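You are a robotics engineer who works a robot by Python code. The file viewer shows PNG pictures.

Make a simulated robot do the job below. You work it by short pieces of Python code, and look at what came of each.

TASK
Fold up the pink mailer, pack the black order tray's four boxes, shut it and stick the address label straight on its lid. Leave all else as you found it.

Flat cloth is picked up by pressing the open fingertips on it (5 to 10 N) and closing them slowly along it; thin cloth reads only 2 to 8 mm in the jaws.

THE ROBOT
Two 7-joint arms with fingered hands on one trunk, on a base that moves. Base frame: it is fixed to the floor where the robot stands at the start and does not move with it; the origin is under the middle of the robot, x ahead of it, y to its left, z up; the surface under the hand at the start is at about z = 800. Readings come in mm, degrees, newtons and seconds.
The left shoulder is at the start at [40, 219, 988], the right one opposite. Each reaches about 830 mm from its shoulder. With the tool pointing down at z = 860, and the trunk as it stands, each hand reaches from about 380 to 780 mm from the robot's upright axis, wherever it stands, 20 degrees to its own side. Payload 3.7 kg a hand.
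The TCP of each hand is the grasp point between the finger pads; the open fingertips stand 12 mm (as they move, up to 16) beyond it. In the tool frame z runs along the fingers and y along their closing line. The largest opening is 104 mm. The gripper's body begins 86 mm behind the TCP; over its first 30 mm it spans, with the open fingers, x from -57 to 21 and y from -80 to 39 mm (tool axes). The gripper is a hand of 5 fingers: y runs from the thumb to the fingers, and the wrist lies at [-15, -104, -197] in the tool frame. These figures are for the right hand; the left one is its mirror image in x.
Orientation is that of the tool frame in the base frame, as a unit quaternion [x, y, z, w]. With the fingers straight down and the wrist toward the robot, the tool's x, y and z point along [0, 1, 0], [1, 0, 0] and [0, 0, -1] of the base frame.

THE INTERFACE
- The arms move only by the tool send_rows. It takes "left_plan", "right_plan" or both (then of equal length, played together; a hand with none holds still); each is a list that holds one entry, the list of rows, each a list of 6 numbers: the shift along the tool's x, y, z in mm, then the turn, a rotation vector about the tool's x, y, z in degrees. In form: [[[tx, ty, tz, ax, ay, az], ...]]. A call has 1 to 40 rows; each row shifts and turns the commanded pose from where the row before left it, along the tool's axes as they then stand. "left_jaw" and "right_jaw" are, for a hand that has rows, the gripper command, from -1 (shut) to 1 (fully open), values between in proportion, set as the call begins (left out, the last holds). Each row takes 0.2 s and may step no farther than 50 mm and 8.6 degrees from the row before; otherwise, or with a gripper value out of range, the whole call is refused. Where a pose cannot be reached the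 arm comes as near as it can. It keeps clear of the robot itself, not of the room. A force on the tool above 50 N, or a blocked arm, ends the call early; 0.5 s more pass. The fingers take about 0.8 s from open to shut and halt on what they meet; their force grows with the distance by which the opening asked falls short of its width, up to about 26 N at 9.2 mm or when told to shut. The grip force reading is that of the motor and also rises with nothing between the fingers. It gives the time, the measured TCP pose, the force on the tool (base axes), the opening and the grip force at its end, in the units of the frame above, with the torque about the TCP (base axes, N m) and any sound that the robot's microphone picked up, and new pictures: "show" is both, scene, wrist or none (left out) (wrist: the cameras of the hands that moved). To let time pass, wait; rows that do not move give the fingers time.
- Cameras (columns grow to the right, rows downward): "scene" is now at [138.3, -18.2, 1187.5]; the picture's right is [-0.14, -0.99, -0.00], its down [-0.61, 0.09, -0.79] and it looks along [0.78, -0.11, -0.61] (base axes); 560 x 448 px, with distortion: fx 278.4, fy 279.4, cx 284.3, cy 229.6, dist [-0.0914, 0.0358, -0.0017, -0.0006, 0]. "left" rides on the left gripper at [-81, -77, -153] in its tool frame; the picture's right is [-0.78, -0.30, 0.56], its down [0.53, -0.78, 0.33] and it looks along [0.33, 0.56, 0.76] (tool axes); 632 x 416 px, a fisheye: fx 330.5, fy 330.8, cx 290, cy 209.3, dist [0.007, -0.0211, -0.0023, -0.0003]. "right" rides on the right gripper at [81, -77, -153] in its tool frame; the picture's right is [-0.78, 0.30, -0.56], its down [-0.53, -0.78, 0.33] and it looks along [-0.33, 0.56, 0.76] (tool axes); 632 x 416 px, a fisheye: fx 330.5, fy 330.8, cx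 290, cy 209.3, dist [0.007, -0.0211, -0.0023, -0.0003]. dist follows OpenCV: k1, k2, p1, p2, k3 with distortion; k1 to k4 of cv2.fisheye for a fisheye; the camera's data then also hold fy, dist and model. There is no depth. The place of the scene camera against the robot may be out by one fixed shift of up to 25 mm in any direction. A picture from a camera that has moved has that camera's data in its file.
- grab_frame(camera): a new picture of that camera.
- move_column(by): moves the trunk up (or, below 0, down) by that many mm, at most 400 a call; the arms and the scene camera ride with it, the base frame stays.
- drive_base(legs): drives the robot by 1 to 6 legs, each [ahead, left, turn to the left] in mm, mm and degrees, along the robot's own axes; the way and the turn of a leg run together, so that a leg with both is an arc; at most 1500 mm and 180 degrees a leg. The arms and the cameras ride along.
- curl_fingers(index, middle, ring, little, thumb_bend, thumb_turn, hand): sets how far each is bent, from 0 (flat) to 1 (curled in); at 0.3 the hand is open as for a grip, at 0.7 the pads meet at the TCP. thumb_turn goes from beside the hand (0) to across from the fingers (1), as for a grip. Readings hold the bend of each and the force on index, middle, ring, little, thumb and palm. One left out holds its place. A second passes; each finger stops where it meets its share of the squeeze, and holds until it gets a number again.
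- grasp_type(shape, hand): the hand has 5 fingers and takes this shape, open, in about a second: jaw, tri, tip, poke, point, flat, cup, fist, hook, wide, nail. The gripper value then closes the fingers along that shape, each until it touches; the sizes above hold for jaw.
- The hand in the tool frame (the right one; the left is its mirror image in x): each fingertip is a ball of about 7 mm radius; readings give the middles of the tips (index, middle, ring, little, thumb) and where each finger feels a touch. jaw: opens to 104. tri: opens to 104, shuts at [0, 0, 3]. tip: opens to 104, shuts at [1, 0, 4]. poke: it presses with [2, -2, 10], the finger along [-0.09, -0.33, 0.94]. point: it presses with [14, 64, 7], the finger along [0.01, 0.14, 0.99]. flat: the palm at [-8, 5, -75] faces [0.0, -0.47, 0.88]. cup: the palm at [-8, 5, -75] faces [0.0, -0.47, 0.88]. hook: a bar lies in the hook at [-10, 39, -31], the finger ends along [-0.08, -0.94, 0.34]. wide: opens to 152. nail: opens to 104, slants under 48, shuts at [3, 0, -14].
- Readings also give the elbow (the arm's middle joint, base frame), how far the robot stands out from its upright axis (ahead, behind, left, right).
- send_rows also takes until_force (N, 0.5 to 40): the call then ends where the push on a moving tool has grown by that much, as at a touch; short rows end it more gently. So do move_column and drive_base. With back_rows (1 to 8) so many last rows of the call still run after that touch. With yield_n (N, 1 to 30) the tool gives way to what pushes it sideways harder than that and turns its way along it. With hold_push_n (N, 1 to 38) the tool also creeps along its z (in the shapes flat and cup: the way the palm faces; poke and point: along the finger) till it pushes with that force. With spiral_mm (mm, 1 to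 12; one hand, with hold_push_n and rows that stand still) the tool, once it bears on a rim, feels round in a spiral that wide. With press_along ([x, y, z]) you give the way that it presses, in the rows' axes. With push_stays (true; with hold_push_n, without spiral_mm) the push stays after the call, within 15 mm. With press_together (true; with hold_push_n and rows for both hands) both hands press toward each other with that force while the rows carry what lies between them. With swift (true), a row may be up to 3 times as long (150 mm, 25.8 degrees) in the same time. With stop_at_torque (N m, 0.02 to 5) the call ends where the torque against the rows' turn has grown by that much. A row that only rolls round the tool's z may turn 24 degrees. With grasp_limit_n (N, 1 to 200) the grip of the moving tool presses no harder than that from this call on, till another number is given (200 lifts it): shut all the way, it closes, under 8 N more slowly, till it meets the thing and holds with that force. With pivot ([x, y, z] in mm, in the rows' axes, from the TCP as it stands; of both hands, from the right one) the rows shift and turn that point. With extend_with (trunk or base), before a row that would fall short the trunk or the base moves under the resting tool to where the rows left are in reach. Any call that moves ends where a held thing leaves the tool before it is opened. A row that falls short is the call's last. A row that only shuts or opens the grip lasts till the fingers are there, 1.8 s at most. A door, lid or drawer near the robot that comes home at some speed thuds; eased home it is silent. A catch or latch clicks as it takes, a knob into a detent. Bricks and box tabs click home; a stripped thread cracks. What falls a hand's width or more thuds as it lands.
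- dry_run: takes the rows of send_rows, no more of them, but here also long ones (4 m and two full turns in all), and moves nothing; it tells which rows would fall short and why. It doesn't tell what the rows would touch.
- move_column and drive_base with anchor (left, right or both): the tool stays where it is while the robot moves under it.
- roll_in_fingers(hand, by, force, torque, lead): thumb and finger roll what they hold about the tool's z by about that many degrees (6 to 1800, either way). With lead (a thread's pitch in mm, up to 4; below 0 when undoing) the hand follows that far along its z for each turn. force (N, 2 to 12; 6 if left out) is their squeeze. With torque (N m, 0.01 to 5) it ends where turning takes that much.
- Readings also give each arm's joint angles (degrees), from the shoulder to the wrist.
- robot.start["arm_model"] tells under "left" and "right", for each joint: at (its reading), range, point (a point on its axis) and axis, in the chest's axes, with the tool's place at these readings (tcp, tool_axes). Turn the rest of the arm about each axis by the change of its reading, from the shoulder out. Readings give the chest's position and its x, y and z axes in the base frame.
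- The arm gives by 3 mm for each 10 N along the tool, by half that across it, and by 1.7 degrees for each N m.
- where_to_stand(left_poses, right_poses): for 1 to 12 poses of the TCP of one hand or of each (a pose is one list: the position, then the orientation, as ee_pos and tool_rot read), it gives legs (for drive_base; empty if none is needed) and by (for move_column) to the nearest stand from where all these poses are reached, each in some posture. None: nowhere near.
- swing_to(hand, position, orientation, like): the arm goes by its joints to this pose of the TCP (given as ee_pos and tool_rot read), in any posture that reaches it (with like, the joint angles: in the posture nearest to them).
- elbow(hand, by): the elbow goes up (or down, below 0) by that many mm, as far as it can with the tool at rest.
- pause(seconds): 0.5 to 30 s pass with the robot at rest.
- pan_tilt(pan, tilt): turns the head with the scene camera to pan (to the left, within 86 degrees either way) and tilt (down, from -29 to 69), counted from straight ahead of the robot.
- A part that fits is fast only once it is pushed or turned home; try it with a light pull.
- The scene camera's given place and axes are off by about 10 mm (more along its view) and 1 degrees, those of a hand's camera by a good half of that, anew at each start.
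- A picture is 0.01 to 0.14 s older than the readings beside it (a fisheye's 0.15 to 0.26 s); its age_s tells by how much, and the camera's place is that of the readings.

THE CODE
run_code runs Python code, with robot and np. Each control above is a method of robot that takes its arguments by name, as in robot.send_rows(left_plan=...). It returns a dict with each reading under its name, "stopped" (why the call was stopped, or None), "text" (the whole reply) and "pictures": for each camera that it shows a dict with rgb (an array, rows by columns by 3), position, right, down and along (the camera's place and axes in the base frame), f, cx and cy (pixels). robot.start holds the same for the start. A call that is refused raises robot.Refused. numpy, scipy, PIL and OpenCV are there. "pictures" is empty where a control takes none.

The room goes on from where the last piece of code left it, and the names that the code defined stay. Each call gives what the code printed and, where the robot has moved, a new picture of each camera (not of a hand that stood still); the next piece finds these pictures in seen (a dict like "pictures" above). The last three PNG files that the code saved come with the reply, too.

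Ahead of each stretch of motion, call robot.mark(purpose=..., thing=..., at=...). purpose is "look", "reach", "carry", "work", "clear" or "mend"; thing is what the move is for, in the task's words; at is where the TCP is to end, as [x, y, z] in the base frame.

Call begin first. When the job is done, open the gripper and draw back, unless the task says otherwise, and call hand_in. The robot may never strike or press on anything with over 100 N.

Request:
begin()

```text
The code runs in /workdir/runs/start0.
clock: 0.0
left_ee_pos: [579.1, 90.9, 1001.2]
left_tool_rot: [0.707, 0.707, 0.0, -0.002]
left_wrist_force: [0.2, -0.2, -0.5]
left_wrist_torque: [-0.03, 0.0, 0.02]
left_grip_width: 103.8
left_finger_force: 0.0
left_shape: jaw
left_bend: [0.3, 0.3, 0.3, 0.3, 0.3, 0.97]
left_finger forces: [0.0, 0.0, 0.0, 0.0, 0.0, 0.0]
left_fingertips: [[-6.2, 57.6, 3.6], [10.8, 58.8, 4.2], [28.4, 60.6, 0.7], [43.1, 57.4, -19.4], [0.1, -58.6, 2.7]]
left_joint angles: [84.9, 8.7, -34.6, 79.4, 33.9, -114.9, 35.3]
left_elbow: [359.1, 254.5, 978.7]
right_ee_pos: [390.8, -296.4, 1022.2]
right_tool_rot: [0.707, 0.707, 0.0, -0.001]
right_wrist_force: [-0.6, 0.4, -0.7]
right_wrist_torque: [-0.02, 0.01, 0.01]
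right_grip_width: 103.5
right_finger_force: 0.0
right_shape: jaw
right_bend: [0.3, 0.3, 0.3, 0.3, 0.3, 0.97]
right_finger forces: [0.0, 0.0, 0.0, 0.1, 0.0, 0.0]
right_fingertips: [[6.2, 57.6, 3.0], [-11.2, 58.8, 3.5], [-27.8, 59.4, 0.1], [-42.9, 56.8, -18.5], [-0.2, -58.9, 1.7]]
right_joint angles: [3.6, 125.0, 25.8, 117.9, 111.1, -66.5, 41.2]
right_elbow: [46.2, -477.6, 1181.0]
trunk travel left (down, up): [-225.0, 246.0]
robot x, y, heading: [-2.4, 0.3, 0.1]
stands out: [655.0, 428.0, 327.0, 555.0]
chest position: [0.1, -1.7, 987.3]
chest axes: [[1.0, 0.0, -0.0011], [0.0, 1.0, 0.0012], [0.0011, -0.0012, 1.0]]
head pan, tilt: [-8.1, 37.7]
at 0 s; pictures: scene, right, left
```

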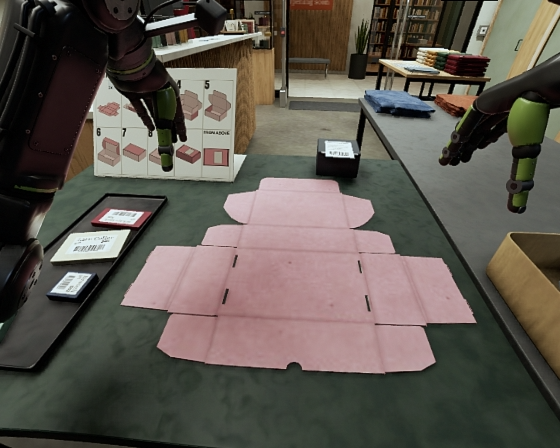

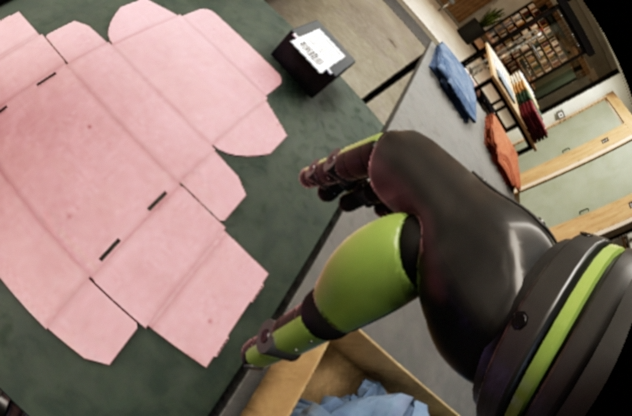

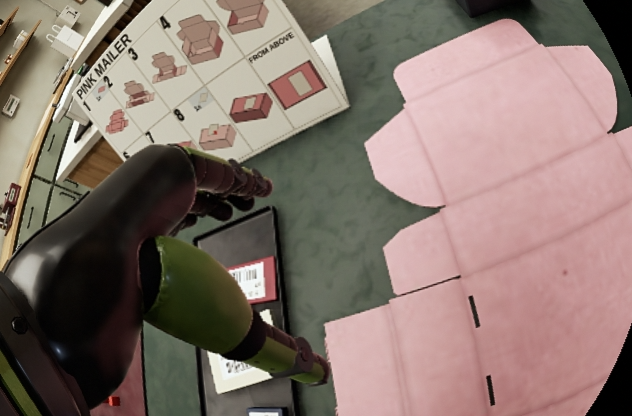

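```python
import numpy as np, cv2, os, json
from PIL import Image
print(robot.start.keys())
print(os.getcwd(), os.listdir('.'))
P0=robot.start['pictures']
for k,v in P0.items():
    print(k,{a:(b if a!='rgb' else b.shape) for a,b in v.items()})
print(robot.start['arm_model'])
def up(img,box=None,s=3,name='a.png'):
    im=Image.fromarray(img)
    if box: im=im.crop(box)
    im=im.resize((int(im.width*s),int(im.height*s)),Image.LANCZOS)
    im.save(name)
up(P0['scene']['rgb'],None,2.5,'s.png')
up(P0['left']['rgb'],(60,0,360,200),5,'l.png')
up(P0['scene']['rgb'],(85,55,250,190),8,'c.png')
```

```text
dict_keys(['stopped', 'text', 'clock', 'left_ee_pos', 'left_tool_rot', 'left_wrist_force', 'left_wrist_torque', 'left_grip_width', 'left_finger_force', 'left_shape', 'left_bend', 'left_finger forces', 'left_fingertips', 'left_joint angles', 'left_elbow', 'right_ee_pos', 'right_tool_rot', 'right_wrist_force', 'right_wrist_torque', 'right_grip_width', 'right_finger_force', 'right_shape', 'right_bend', 'right_finger forces', 'right_fingertips', 'right_joint angles', 'right_elbow', 'trunk travel left (down, up)', 'robot x, y, heading', 'stands out', 'chest position', 'chest axes', 'head pan, tilt', 'pictures', 'arm_model'])
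/workdir/runs/start0 ['now.json', '.link', '.new', '.mark', '.shown', 'printed.txt', 'pics']
scene {'position': array([ 138.3,  -18.2, 1187.5]), 'right': array([-0.1416, -0.9899, -0.0011]), 'down': array([-0.6067,  0.0876, -0.7901]), 'along': array([ 0.7822, -0.1112, -0.613 ]), 'f': 278.4, 'cx': 284.3, 'cy': 229.6, 'fy': 279.4, 'dist': array([-0.0914,  0.0358, -0.0017, -0.0006,  0.    ]), 'model': 'radial', 'age_s': 0.029, 'rgb': (448, 560, 3)}
right {'position': array([ 314.4, -213.6, 1174.3]), 'right': array([ 0.2983, -0.7769,  0.5545]), 'down': array([-0.7771, -0.5349, -0.3316]), 'along': array([ 0.5543, -0.3319, -0.7632]), 'f': 330.5, 'cx': 290.0, 'cy': 209.3, 'fy': 330.8, 'dist': array([ 0.007 , -0.0211, -0.0023, -0.0003]), 'model': 'fisheye', 'age_s': 0.201, 'rgb': (416, 632, 3)}
left {'position': array([ 502.7,    9.3, 1155.1]), 'right': array([-0.2981, -0.7754, -0.5567]), 'down': array([-0.7768,  0.536 , -0.3305]), 'along': array([ 0.5546,  0.334 , -0.7621]), 'f': 330.5, 'cx': 290.0, 'cy': 209.3, 'fy': 330.8, 'dist': array([ 0.007 , -0.0211, -0.0023, -0.0003]), 'model': 'fisheye', 'age_s': 0.235, 'rgb': (416, 632, 3)}
{'left': {'at': [84.95, 8.72, -34.63, 79.37, 33.9, -114.93, 35.33], 'range': [[-66.0, 170.0], [-23.0, 147.0], [-147.0, 147.0], [2.0, 144.0], [-164.0, 164.0], [-115.0, 115.0], [-172.0, 172.0]], 'point': [[38.9, 151.8, 0.4], [38.9, 220.4, 0.4], [132.6, 234.8, -7.8], [354.4, 257.2, -10.7], [404.7, 213.2, 58.0], [471.7, 109.1, 213.9], [504.8, 109.0, 170.0]], 'axis': [[0.0, -1.0, 0.0012], [0.087, 0.0012, 0.9962], [-0.9847, -0.1515, 0.0862], [0.0749, -0.814, -0.576], [-0.3363, 0.5232, -0.7831], [-0.4614, -0.8164, -0.3473], [-0.6027, 0.0012, 0.798]], 'slides': [False, False, False, False, False, False, False], 'tcp': [576.3, 93.8, 16.8], 'tool_axes': [[-0.0001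, 1.0, -0.0015], [1.0, 0.0001, 0.0011], [0.0011, -0.0015, -1.0]]}, 'right': {'at': [3.63, 124.97, 25.76, 117.89, 111.14, -66.49, 41.16], 'range': [[-66.0, 170.0], [-23.0, 147.0], [-147.0, 147.0], [2.0, 144.0], [-164.0, 164.0], [-115.0, 115.0], [-172.0, 172.0]], 'point': [[38.9, -149.4, 0.8], [38.9, -217.9, 0.9], [35.4, -295.8, 55.4], [44.7, -472.6, 190.9], [126.4, -428.2, 214.0], [284.0, -308.0, 233.4], [317.1, -308.1, 189.5]], 'axis': [[0.0, -1.0, 0.0012], [-0.9979, -0.0001, -0.0645], [-0.037, -0.8187, 0.573], [-0.4813, 0.5171, 0.7078], [0.7914, 0.6036, 0.0972], [0.5252, -0.7525, 0.3974], [0.6027, -0.0008, -0.798]], 'slides': [False, False, False, False, False, False, False], 'tcp': [388.6, -293.2, 36.2], 'tool_axes': [[0.0, 1.0, -0.001], [1.0, 0.0, 0.0011], [0.0011, -0.001, -1.0]]}}
at 0 s; pictures: s.png, l.png, c.png
```

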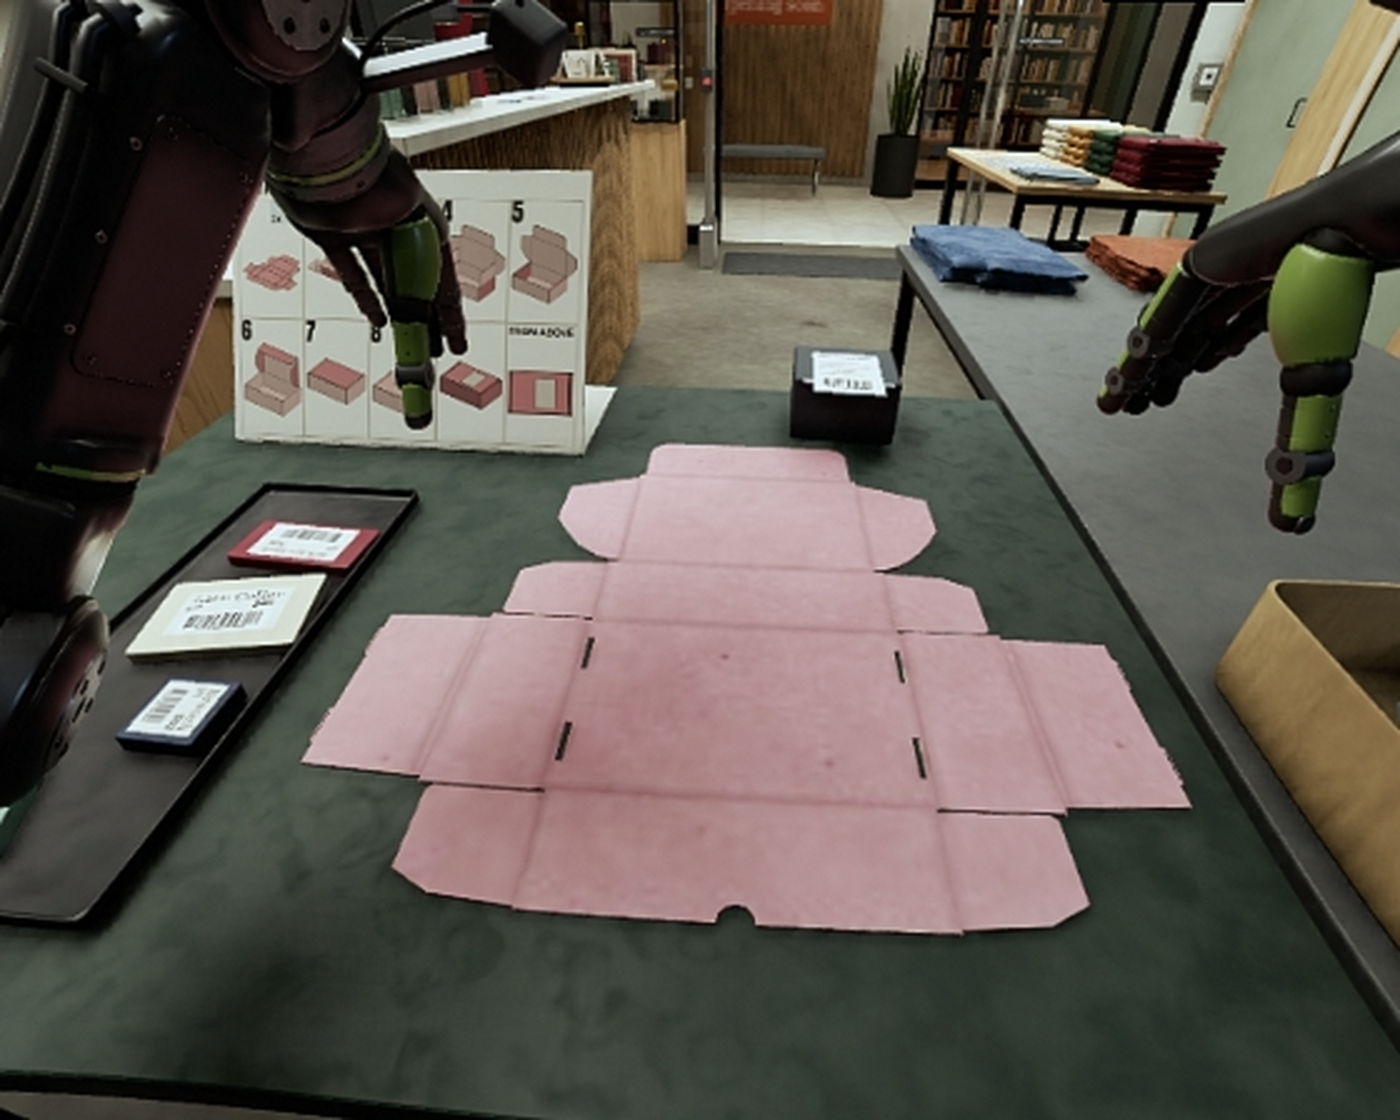

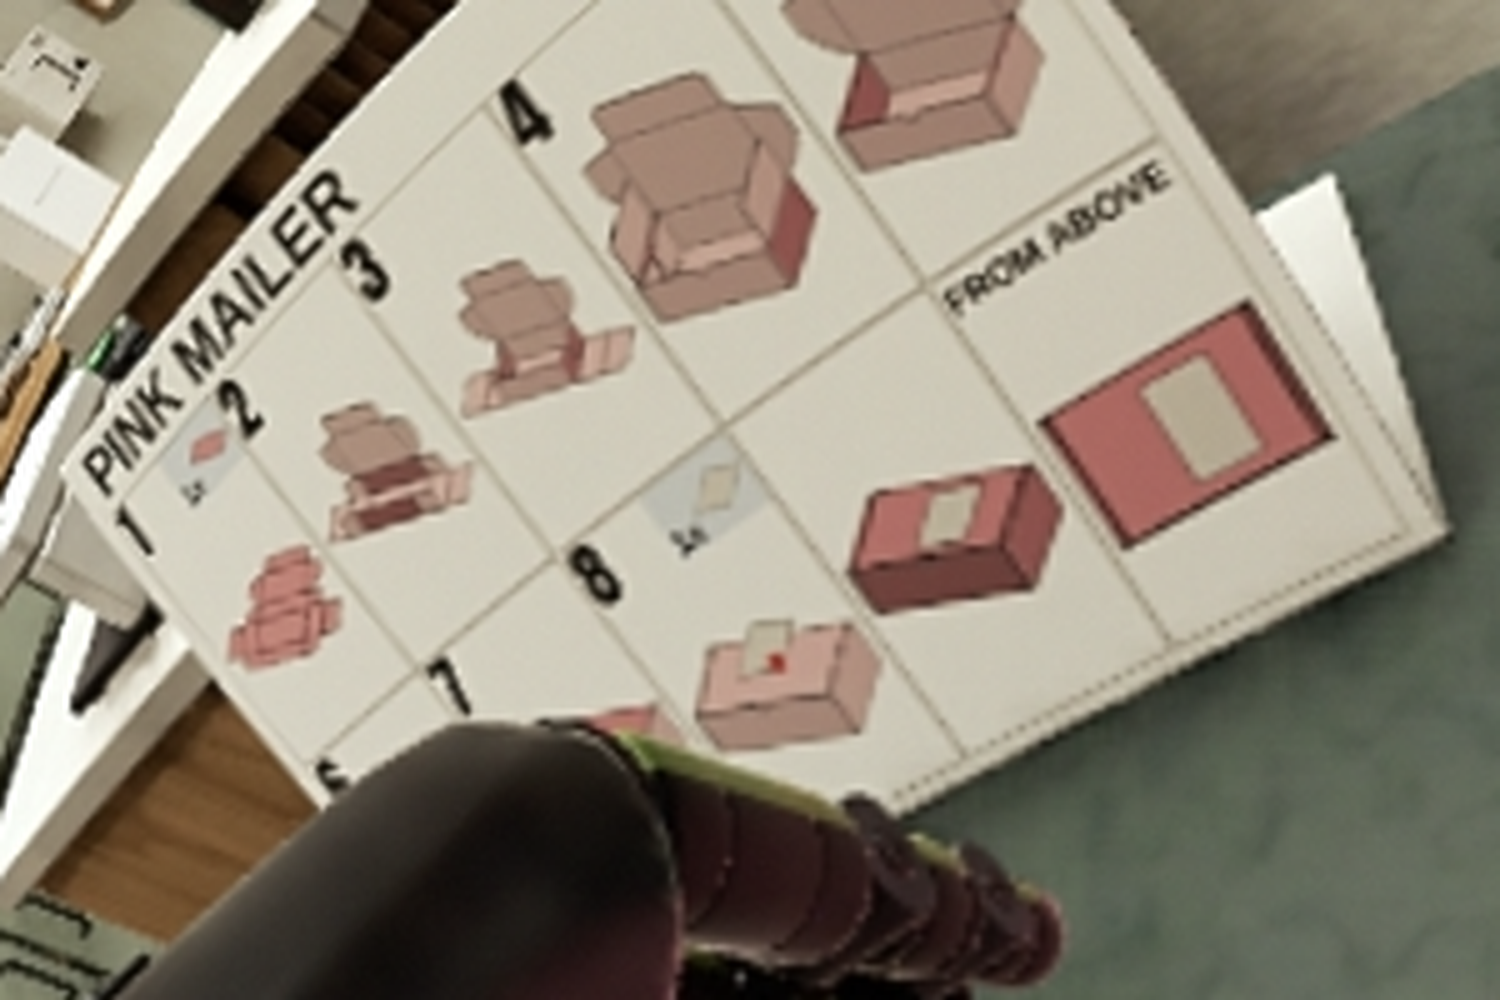

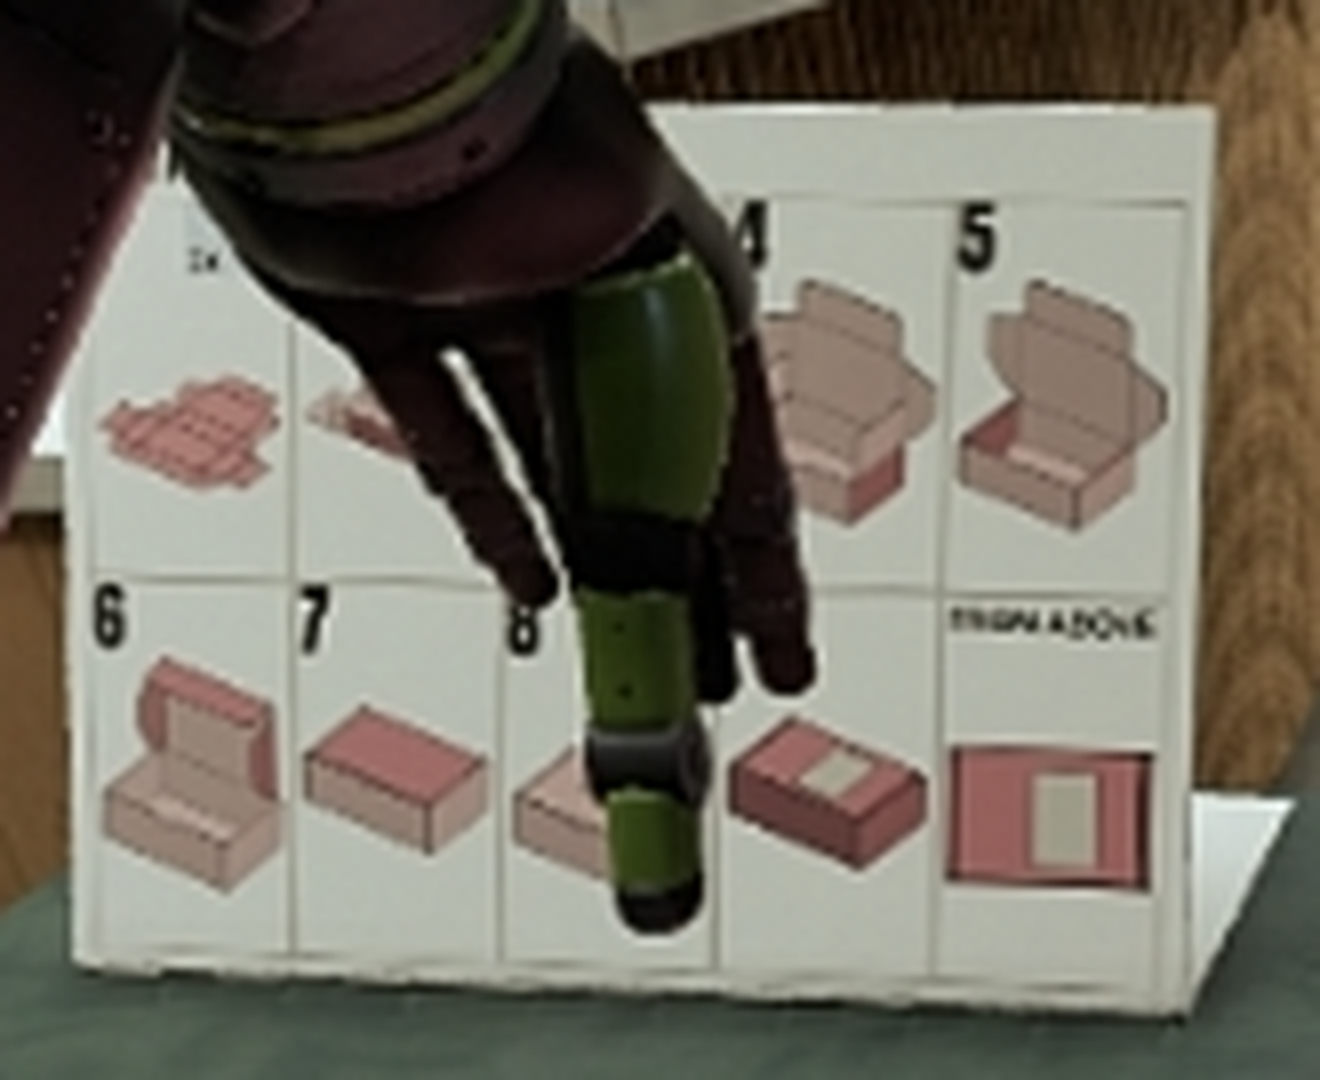

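```python
from scipy.spatial.transform import Rotation as Rot
def proj(cam,P):
    P=np.atleast_2d(np.asarray(P,float)); d=P-cam['position']
    x=d@cam['right']; y=d@cam['down']; z=d@cam['along']
    k=cam['dist']
    if cam['model']=='fisheye':
        r=np.hypot(x,y); th=np.arctan2(r,z)
        td=th*(1+k[0]*th**2+k[1]*th**4+k[2]*th**6+k[3]*th**8)
        s=td/np.maximum(r,1e-9); u=x*s; v=y*s
        bad=th>1.35
    else:
        a=x/z; b=y/z; r2=a*a+b*b
        f=1+k[0]*r2+k[1]*r2**2+k[4]*r2**3
        u=a*f+2*k[2]*a*b+k[3]*(r2+2*a*a); v=b*f+k[2]*(r2+2*b*b)+2*k[3]*a*b
        bad=(z<=1)
    out=np.stack([cam['cx']+cam['f']*u,cam['cy']+cam['fy']*v],-1)
    out[bad]=-1e4
    return out
def ray(cam,uv):
    uv=np.atleast_2d(np.asarray(uv,float))
    K=np.array([[cam['f'],0,cam['cx']],[0,cam['fy'],cam['cy']],[0,0,1]])
    if cam['model']=='fisheye':
        u=(uv[:,0]-cam['cx'])/cam['f']; v=(uv[:,1]-cam['cy'])/cam['fy']
        td=np.hypot(u,v); th=td.copy(); k=cam['dist']
        for i in range(30):
            th=td/(1+k[0]*th**2+k[1]*th**4+k[2]*th**6+k[3]*th**8)
        s=np.sin(th)/np.maximum(td,1e-9)
        d=np.stack([u*s,v*s,np.cos(th)],-1)
    else:
        n=cv2.undistortPointsIter(uv.reshape(-1,1,2),K,np.array(cam['dist']),None,None,(cv2.TERM_CRITERIA_COUNT|cv2.TERM_CRITERIA_EPS,100,1e-9)).reshape(-1,2)
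        d=np.c_[n,np.ones(len(n))]; d/=np.linalg.norm(d,axis=1)[:,None]
    return d@np.stack([cam['right'],cam['down'],cam['along']])
def onz(cam,uv,z):
    d=ray(cam,uv); t=(z-cam['position'][2])/d[:,2]
    return cam['position']+d*t[:,None]
def topview(cam,z=800,xr=(230,900),yr=(-420,420),s=1.6,grid=50,name=None):
    xs=np.arange(xr[1],xr[0],-1/s); ys=np.arange(yr[1],yr[0],-1/s)
    X,Y=np.meshgrid(xs,ys,indexing='ij')
    uv=proj(cam,np.c_[X.ravel(),Y.ravel(),np.full(X.size,z)]).reshape(X.shape+(2,)).astype(np.float32)
    im=cv2.remap(cam['rgb'],uv[...,0],uv[...,1],cv2.INTER_CUBIC)
    if grid:
        ov=im.copy()
        for x in range(int(np.ceil(xr[0]/grid))*grid,int(xr[1]),grid):
            r=int((xr[1]-x)*s); cv2.line(ov,(0,r),(im.shape[1],r),(0,255,255),1)
        for y in range(int(np.ceil(yr[0]/grid))*grid,int(yr[1]),grid):
            c=int((yr[1]-y)*s); cv2.line(ov,(c,0),(c,im.shape[0]),(0,255,255),1)
        im=cv2.addWeighted(im,0.75,ov,0.25,0)
        for x in range(int(np.ceil(xr[0]/grid))*grid,int(xr[1]),grid):
            r=int((xr[1]-x)*s); cv2.putText(im,str(x),(2,r-2),0,0.45,(255,255,0),1)
        for y in range(int(np.ceil(yr[0]/grid))*grid,int(yr[1]),grid):
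            c=int((yr[1]-y)*s); cv2.putText(im,str(y),(c+2,12),0,0.45,(255,255,0),1)
    if name: Image.fromarray(im).save(name)
    return im
for k in P0: topview(P0[k],name=f't_{k}.png')
```

```text
at 0 s; pictures: t_scene.png, t_right.png, t_left.png
```

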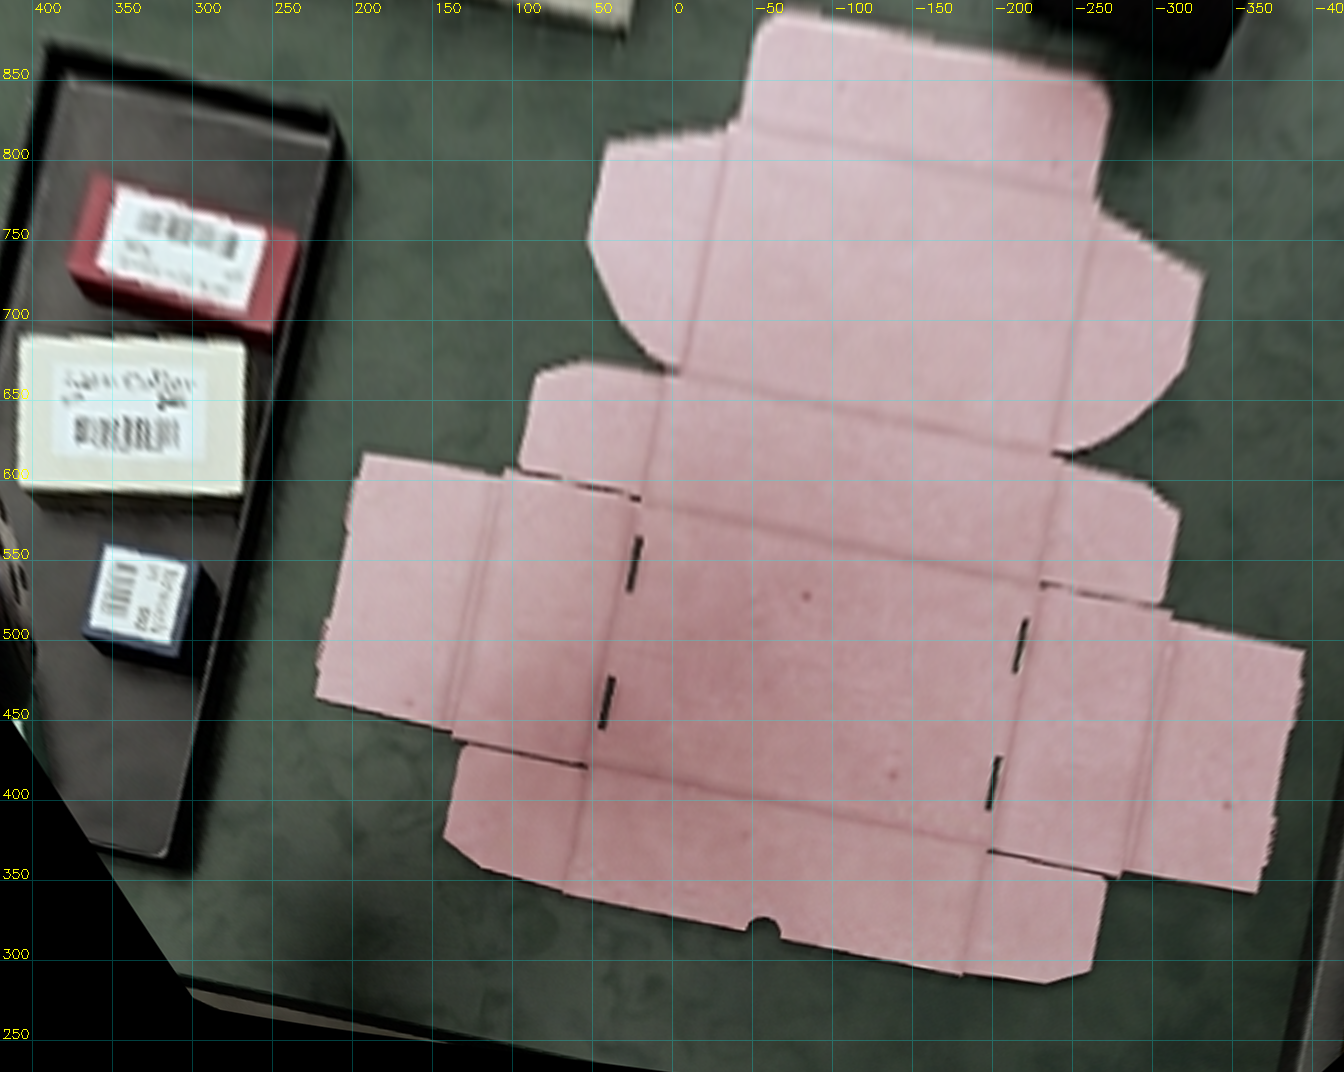

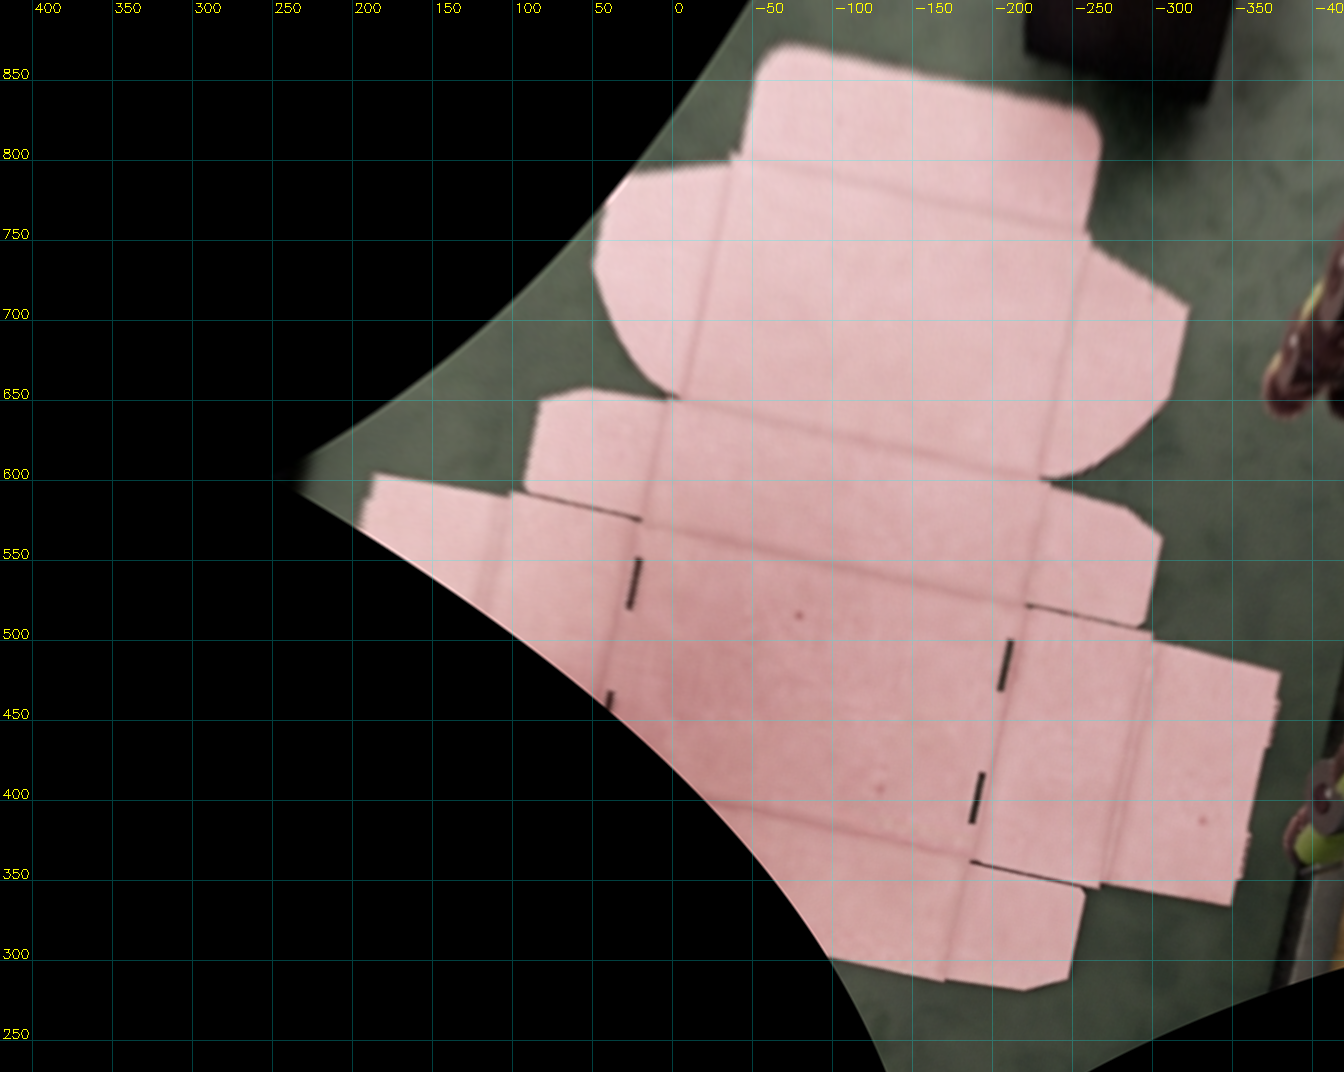

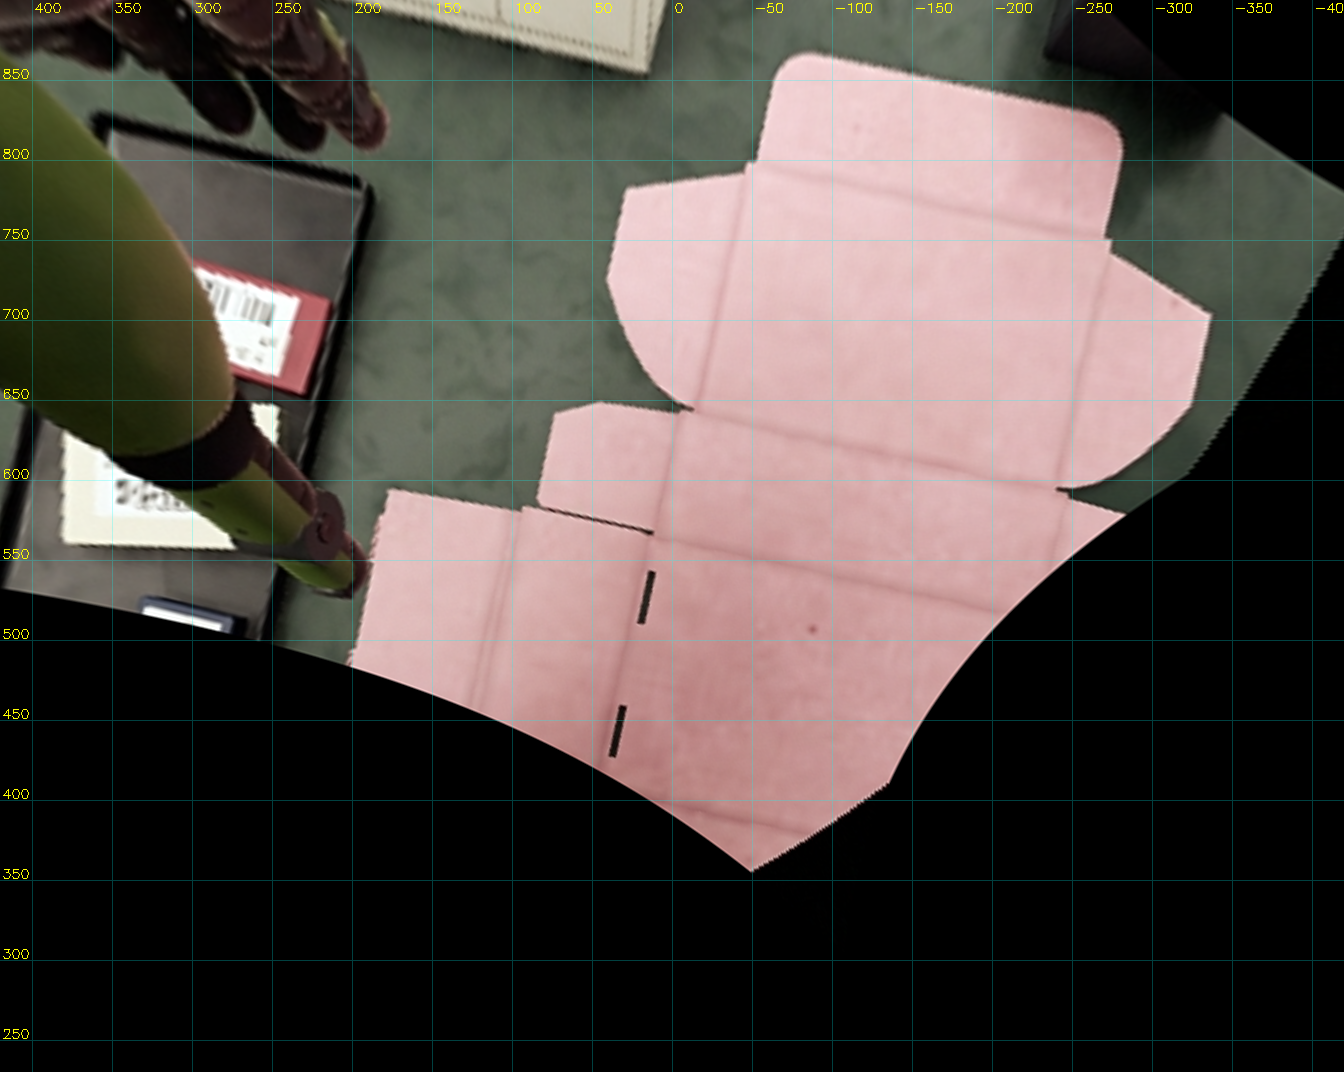

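```python
up(P0['scene']['rgb'],(110,230,310,385),7,'a.png')
up(P0['scene']['rgb'],(290,230,490,385),7,'b.png')
up(P0['scene']['rgb'],(0,180,180,380),6,'c.png')
print(robot.start['text'])
print(os.listdir('pics'))
```

```text
clock: 0.0
left_ee_pos: [579.1, 90.9, 1001.2]
left_tool_rot: [0.707, 0.707, 0.0, -0.002]
left_wrist_force: [0.2, -0.2, -0.5]
left_wrist_torque: [-0.03, 0.0, 0.02]
left_grip_width: 103.8
left_finger_force: 0.0
left_shape: jaw
left_bend: [0.3, 0.3, 0.3, 0.3, 0.3, 0.97]
left_finger forces: [0.0, 0.0, 0.0, 0.0, 0.0, 0.0]
left_fingertips: [[-6.2, 57.6, 3.6], [10.8, 58.8, 4.2], [28.4, 60.6, 0.7], [43.1, 57.4, -19.4], [0.1, -58.6, 2.7]]
left_joint angles: [84.9, 8.7, -34.6, 79.4, 33.9, -114.9, 35.3]
left_elbow: [359.1, 254.5, 978.7]
right_ee_pos: [390.8, -296.4, 1022.2]
right_tool_rot: [0.707, 0.707, 0.0, -0.001]
right_wrist_force: [-0.6, 0.4, -0.7]
right_wrist_torque: [-0.02, 0.01, 0.01]
right_grip_width: 103.5
right_finger_force: 0.0
right_shape: jaw
right_bend: [0.3, 0.3, 0.3, 0.3, 0.3, 0.97]
right_finger forces: [0.0, 0.0, 0.0, 0.1, 0.0, 0.0]
right_fingertips: [[6.2, 57.6, 3.0], [-11.2, 58.8, 3.5], [-27.8, 59.4, 0.1], [-42.9, 56.8, -18.5], [-0.2, -58.9, 1.7]]
right_joint angles: [3.6, 125.0, 25.8, 117.9, 111.1, -66.5, 41.2]
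right_elbow: [46.2, -477.6, 1181.0]
trunk travel left (down, up): [-225.0, 246.0]
robot x, y, heading: [-2.4, 0.3, 0.1]
stands out: [655.0, 428.0, 327.0, 555.0]
chest position: [0.1, -1.7, 987.3]
chest axes: [[1.0, 0.0, -0.0011], [0.0, 1.0, 0.0012], [0.0011, -0.0012, 1.0]]
head pan, tilt: [-8.1, 37.7]
['001_scene.png', '001_right.png', '000_scene.png', '000_left.json', '001_right.json', '000_left.png', '000_scene.json', '000_right.png', '001_left.png', '001_left.json', '001_scene.json', '000_right.json']
at 0 s; pictures: a.png, b.png, c.png
```

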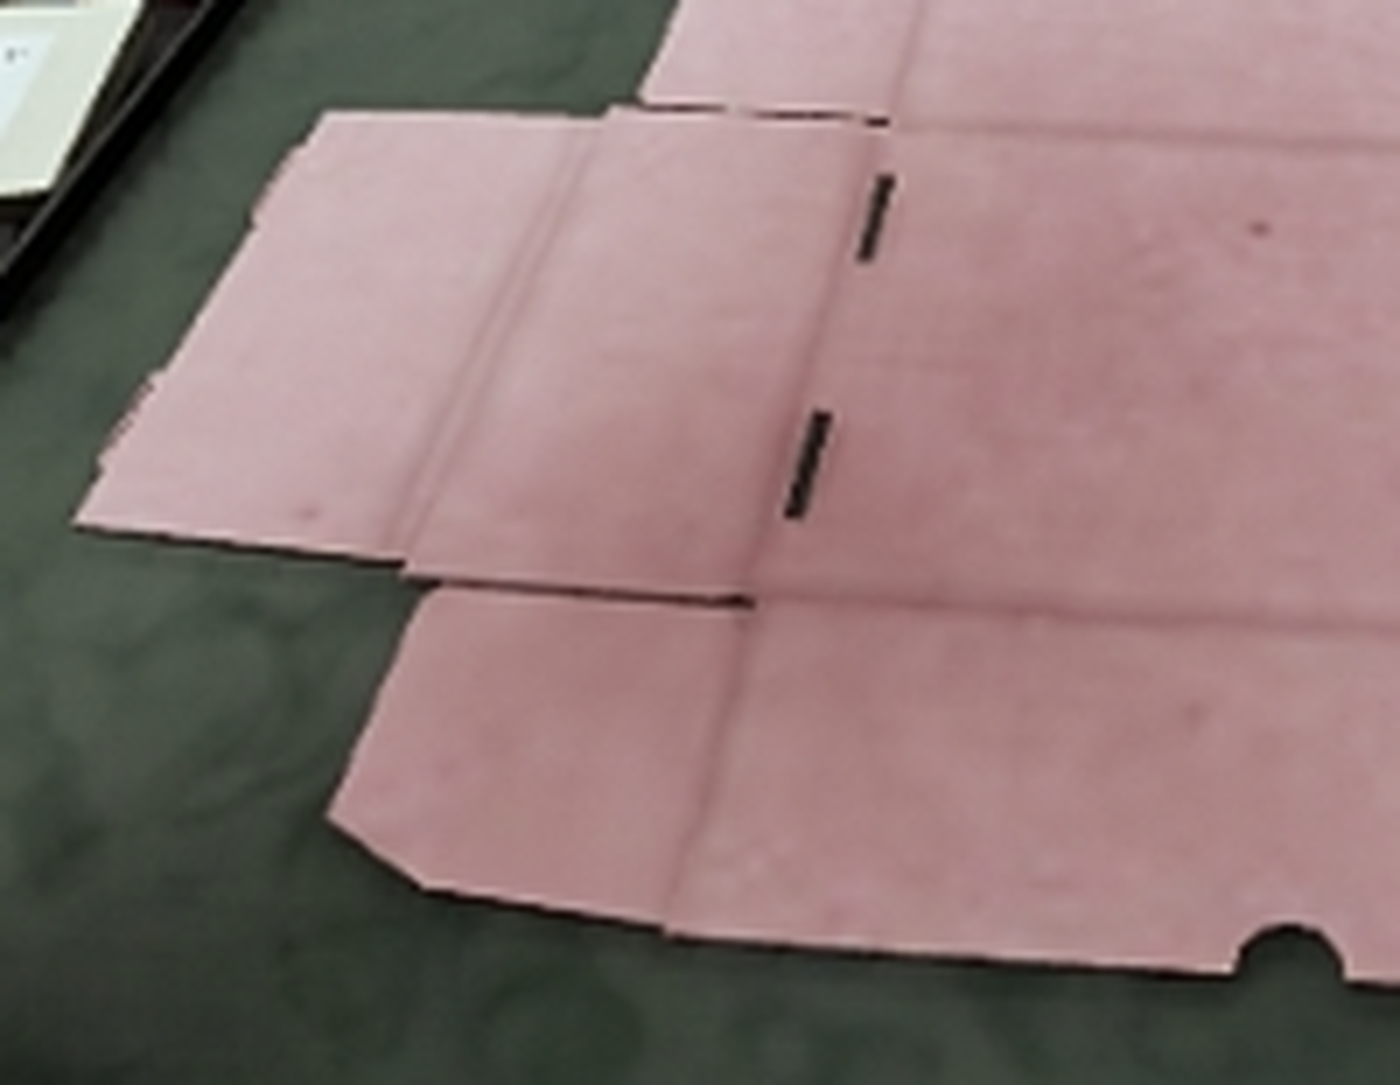

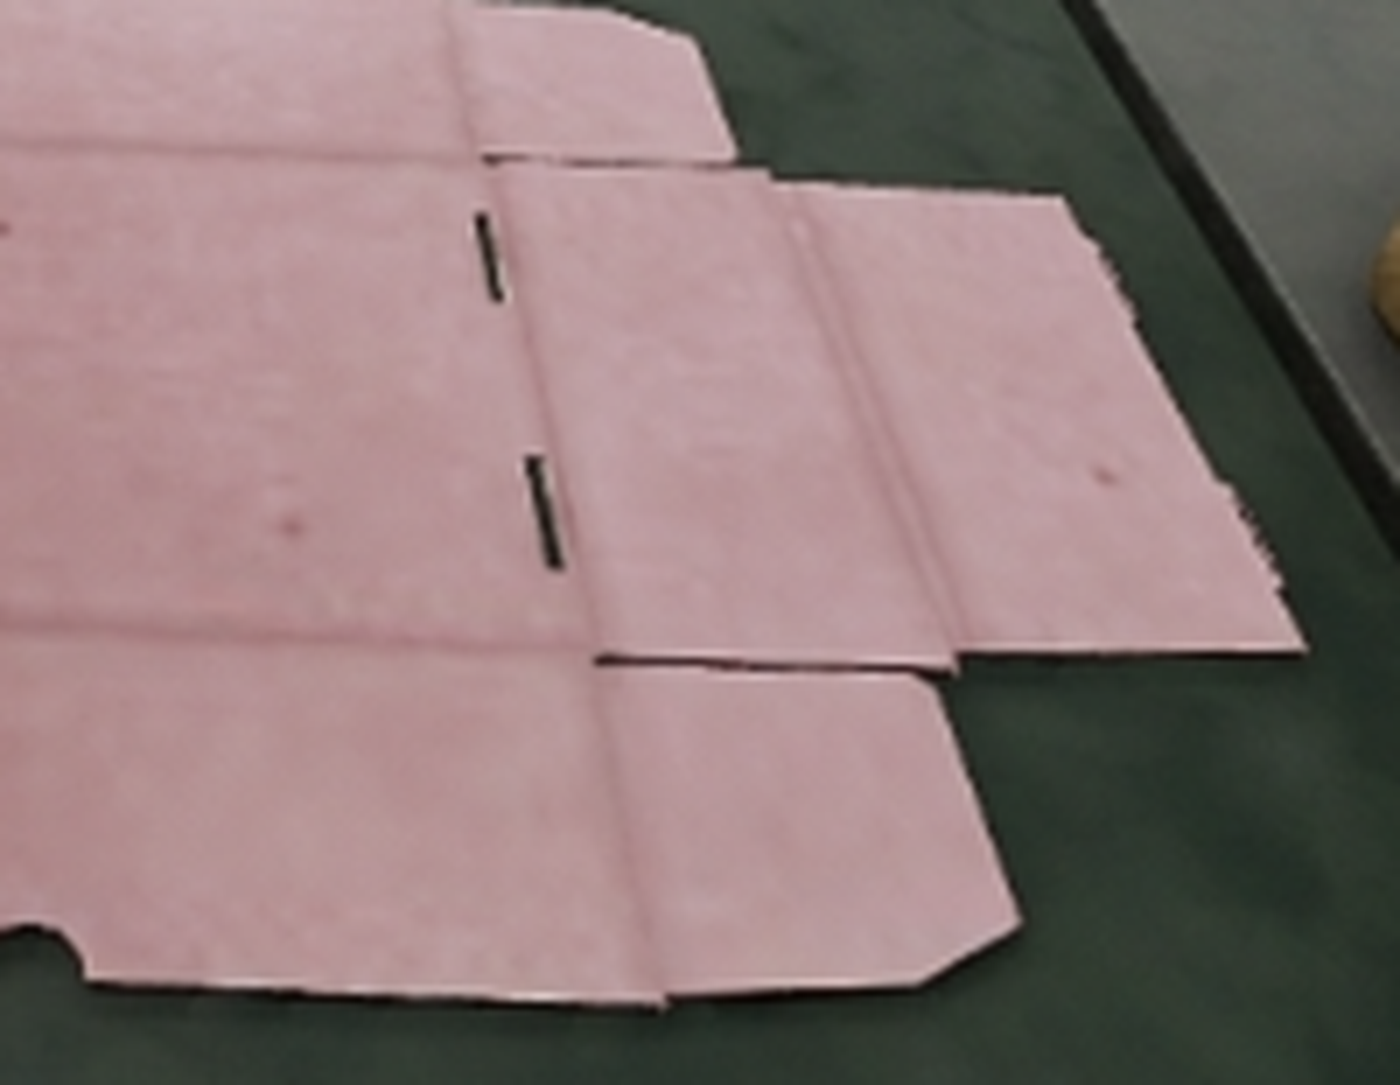

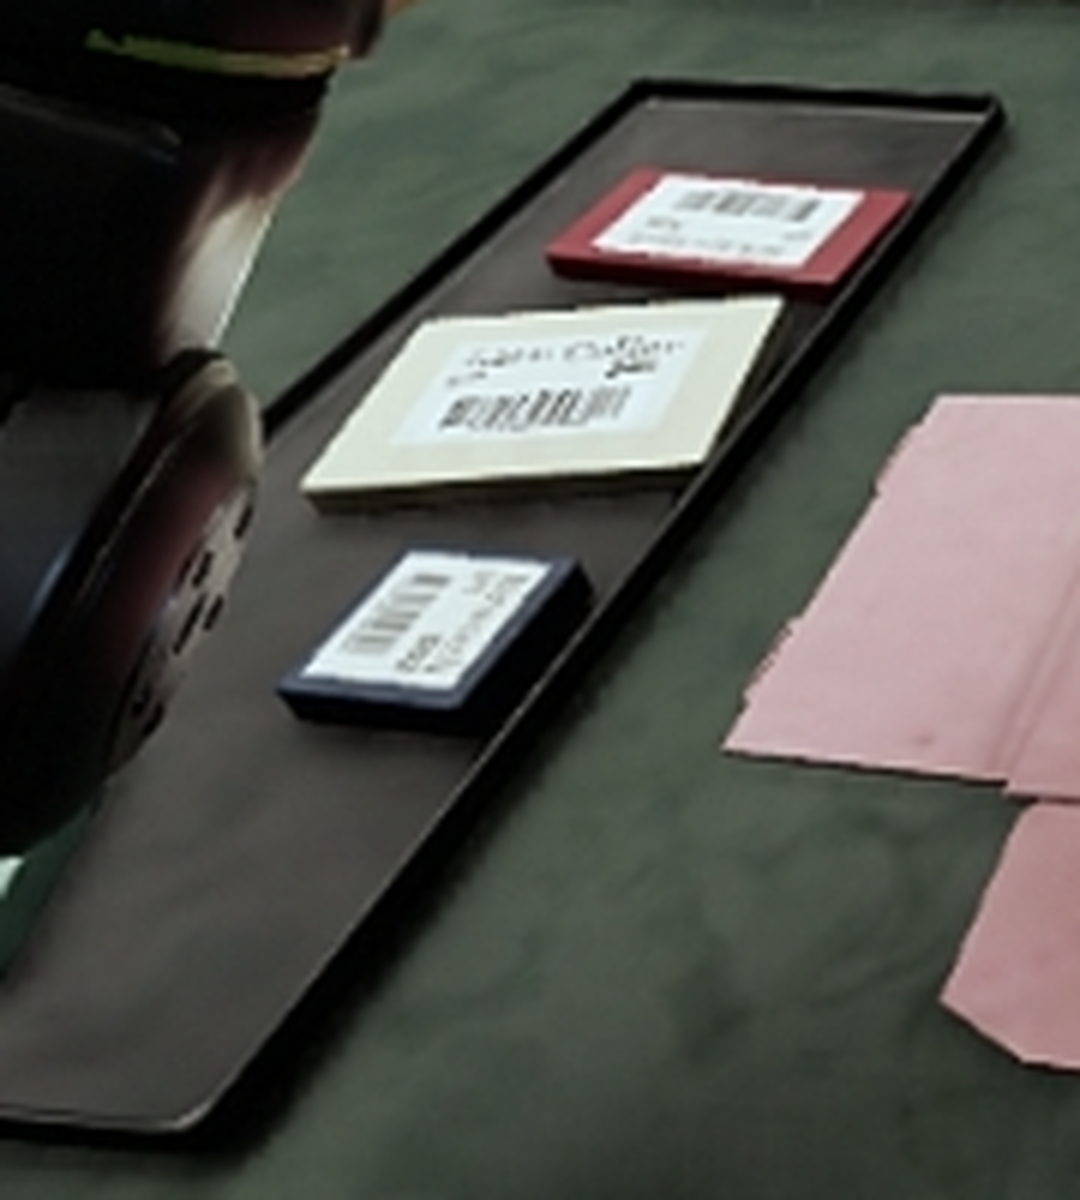

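```python
AM=robot.start['arm_model']
ST=dict(robot.start)
def rotm(ax,deg):
    ax=np.asarray(ax,float); ax=ax/np.linalg.norm(ax); return Rot.from_rotvec(ax*np.radians(deg)).as_matrix()
def fk_chest(h,q,full=False):
    m=AM[h]; R=np.eye(3); t=np.zeros(3); pts=[]; axs=[]
    for i in range(7):
        p=np.array(m['point'][i]); a=np.array(m['axis'][i]); a=a/np.linalg.norm(a)
        pts.append(R@p+t); axs.append(R@a)
        Ri=rotm(a,q[i]-m['at'][i]); ti=p-Ri@p
        t=R@ti+t; R=R@Ri
    P=R@np.array(m['tcp'])+t; T=R@np.array(m['tool_axes']).T
    if full: return P,T,np.array(pts),np.array(axs)
    return P,T
for h in ('left','right'):
    print(h,[np.round(x,1) for x in fk_chest(h,[0]*7,True)])
# box frame views
def frame(o,deg):
    return np.array(o,float),rotm([0,0,1],deg)
def planeview(cam,o,e1,e2,r1,r2,s=2,grid=None,name=None):
    # rows: e1 decreasing, cols: e2 decreasing
    A=np.arange(r1[1],r1[0],-1/s); B=np.arange(r2[1],r2[0],-1/s)
    X,Y=np.meshgrid(A,B,indexing='ij')
    P=np.asarray(o,float)+X.reshape(-1,1)*np.asarray(e1)+Y.reshape(-1,1)*np.asarray(e2)
    uv=proj(cam,P).reshape(X.shape+(2,)).astype(np.float32)
    im=cv2.remap(cam['rgb'],uv[...,0],uv[...,1],cv2.INTER_CUBIC)
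    if grid:
        ov=im.copy()
        xs=range(int(np.ceil(r1[0]/grid))*grid,int(r1[1]),grid); ys=range(int(np.ceil(r2[0]/grid))*grid,int(r2[1]),grid)
        for x in xs: r=int(round((r1[1]-x)*s)); cv2.line(ov,(0,r),(im.shape[1],r),(0,255,255),1)
        for y in ys: c=int(round((r2[1]-y)*s)); cv2.line(ov,(c,0),(c,im.shape[0]),(0,255,255),1)
        im=cv2.addWeighted(im,0.75,ov,0.25,0)
        for x in xs: cv2.putText(im,str(x),(2,int((r1[1]-x)*s)-2),0,0.45,(255,255,0),1)
        for y in ys: cv2.putText(im,str(y),(int((r2[1]-y)*s)+2,12),0,0.45,(255,255,0),1)
    if name: Image.fromarray(im).save(name)
    return im
o,Rb=frame([466,-86,800],-11.8)
for k in P0: planeview(P0[k],o,Rb[:,0],Rb[:,1],(-200,440),(-330,330),2,50,f't_{k}.png')
```

```text
left [array([   4.5,  204.4, -830. ]), array([[ 0. ,  0.8, -0.6],
       [ 1. , -0. , -0. ],
       [-0. , -0.6, -0.8]]), array([[ 3.890e+01,  1.518e+02,  4.000e-01],
       [ 3.900e+01,  2.204e+02,  3.000e-01],
       [ 3.910e+01,  2.203e+02, -9.480e+01],
       [ 5.930e+01,  2.200e+02, -3.169e+02],
       [ 3.940e+01,  2.199e+02, -4.106e+02],
       [ 3.960e+01,  2.197e+02, -6.097e+02],
       [ 3.960e+01,  2.196e+02, -6.647e+02]]), array([[ 0., -1.,  0.],
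       [ 1.,  0.,  0.],
       [-0.,  0.,  1.],
       [-0., -1.,  0.],
       [-0.,  0.,  1.],
       [-0., -1.,  0.],
       [-0.,  0.,  1.]])]
right [array([   4.5, -203.9, -829.6]), array([[-0. ,  0.8, -0.6],
       [ 1. , -0. , -0. ],
       [-0. , -0.6, -0.8]]), array([[  38.9, -149.4,    0.8],
       [  38.9, -217.9,    0.9],
       [  39. , -218. ,  -94.2],
       [  59.3, -218.3, -316.3],
       [  39.4, -218.4, -410. ],
       [  39.6, -218.7, -609.1],
       [  39.6, -218.8, -664.1]]), array([[ 0., -1.,  0.],
       [-1., -0., -0.],
       [ 0., -0., -1.],
       [ 0., -1.,  0.],
       [ 0., -0., -1.],
       [ 0., -1.,  0.],
       [ 0., -0., -1.]])]
at 0 s; pictures: t_scene.png, t_right.png, t_left.png
```

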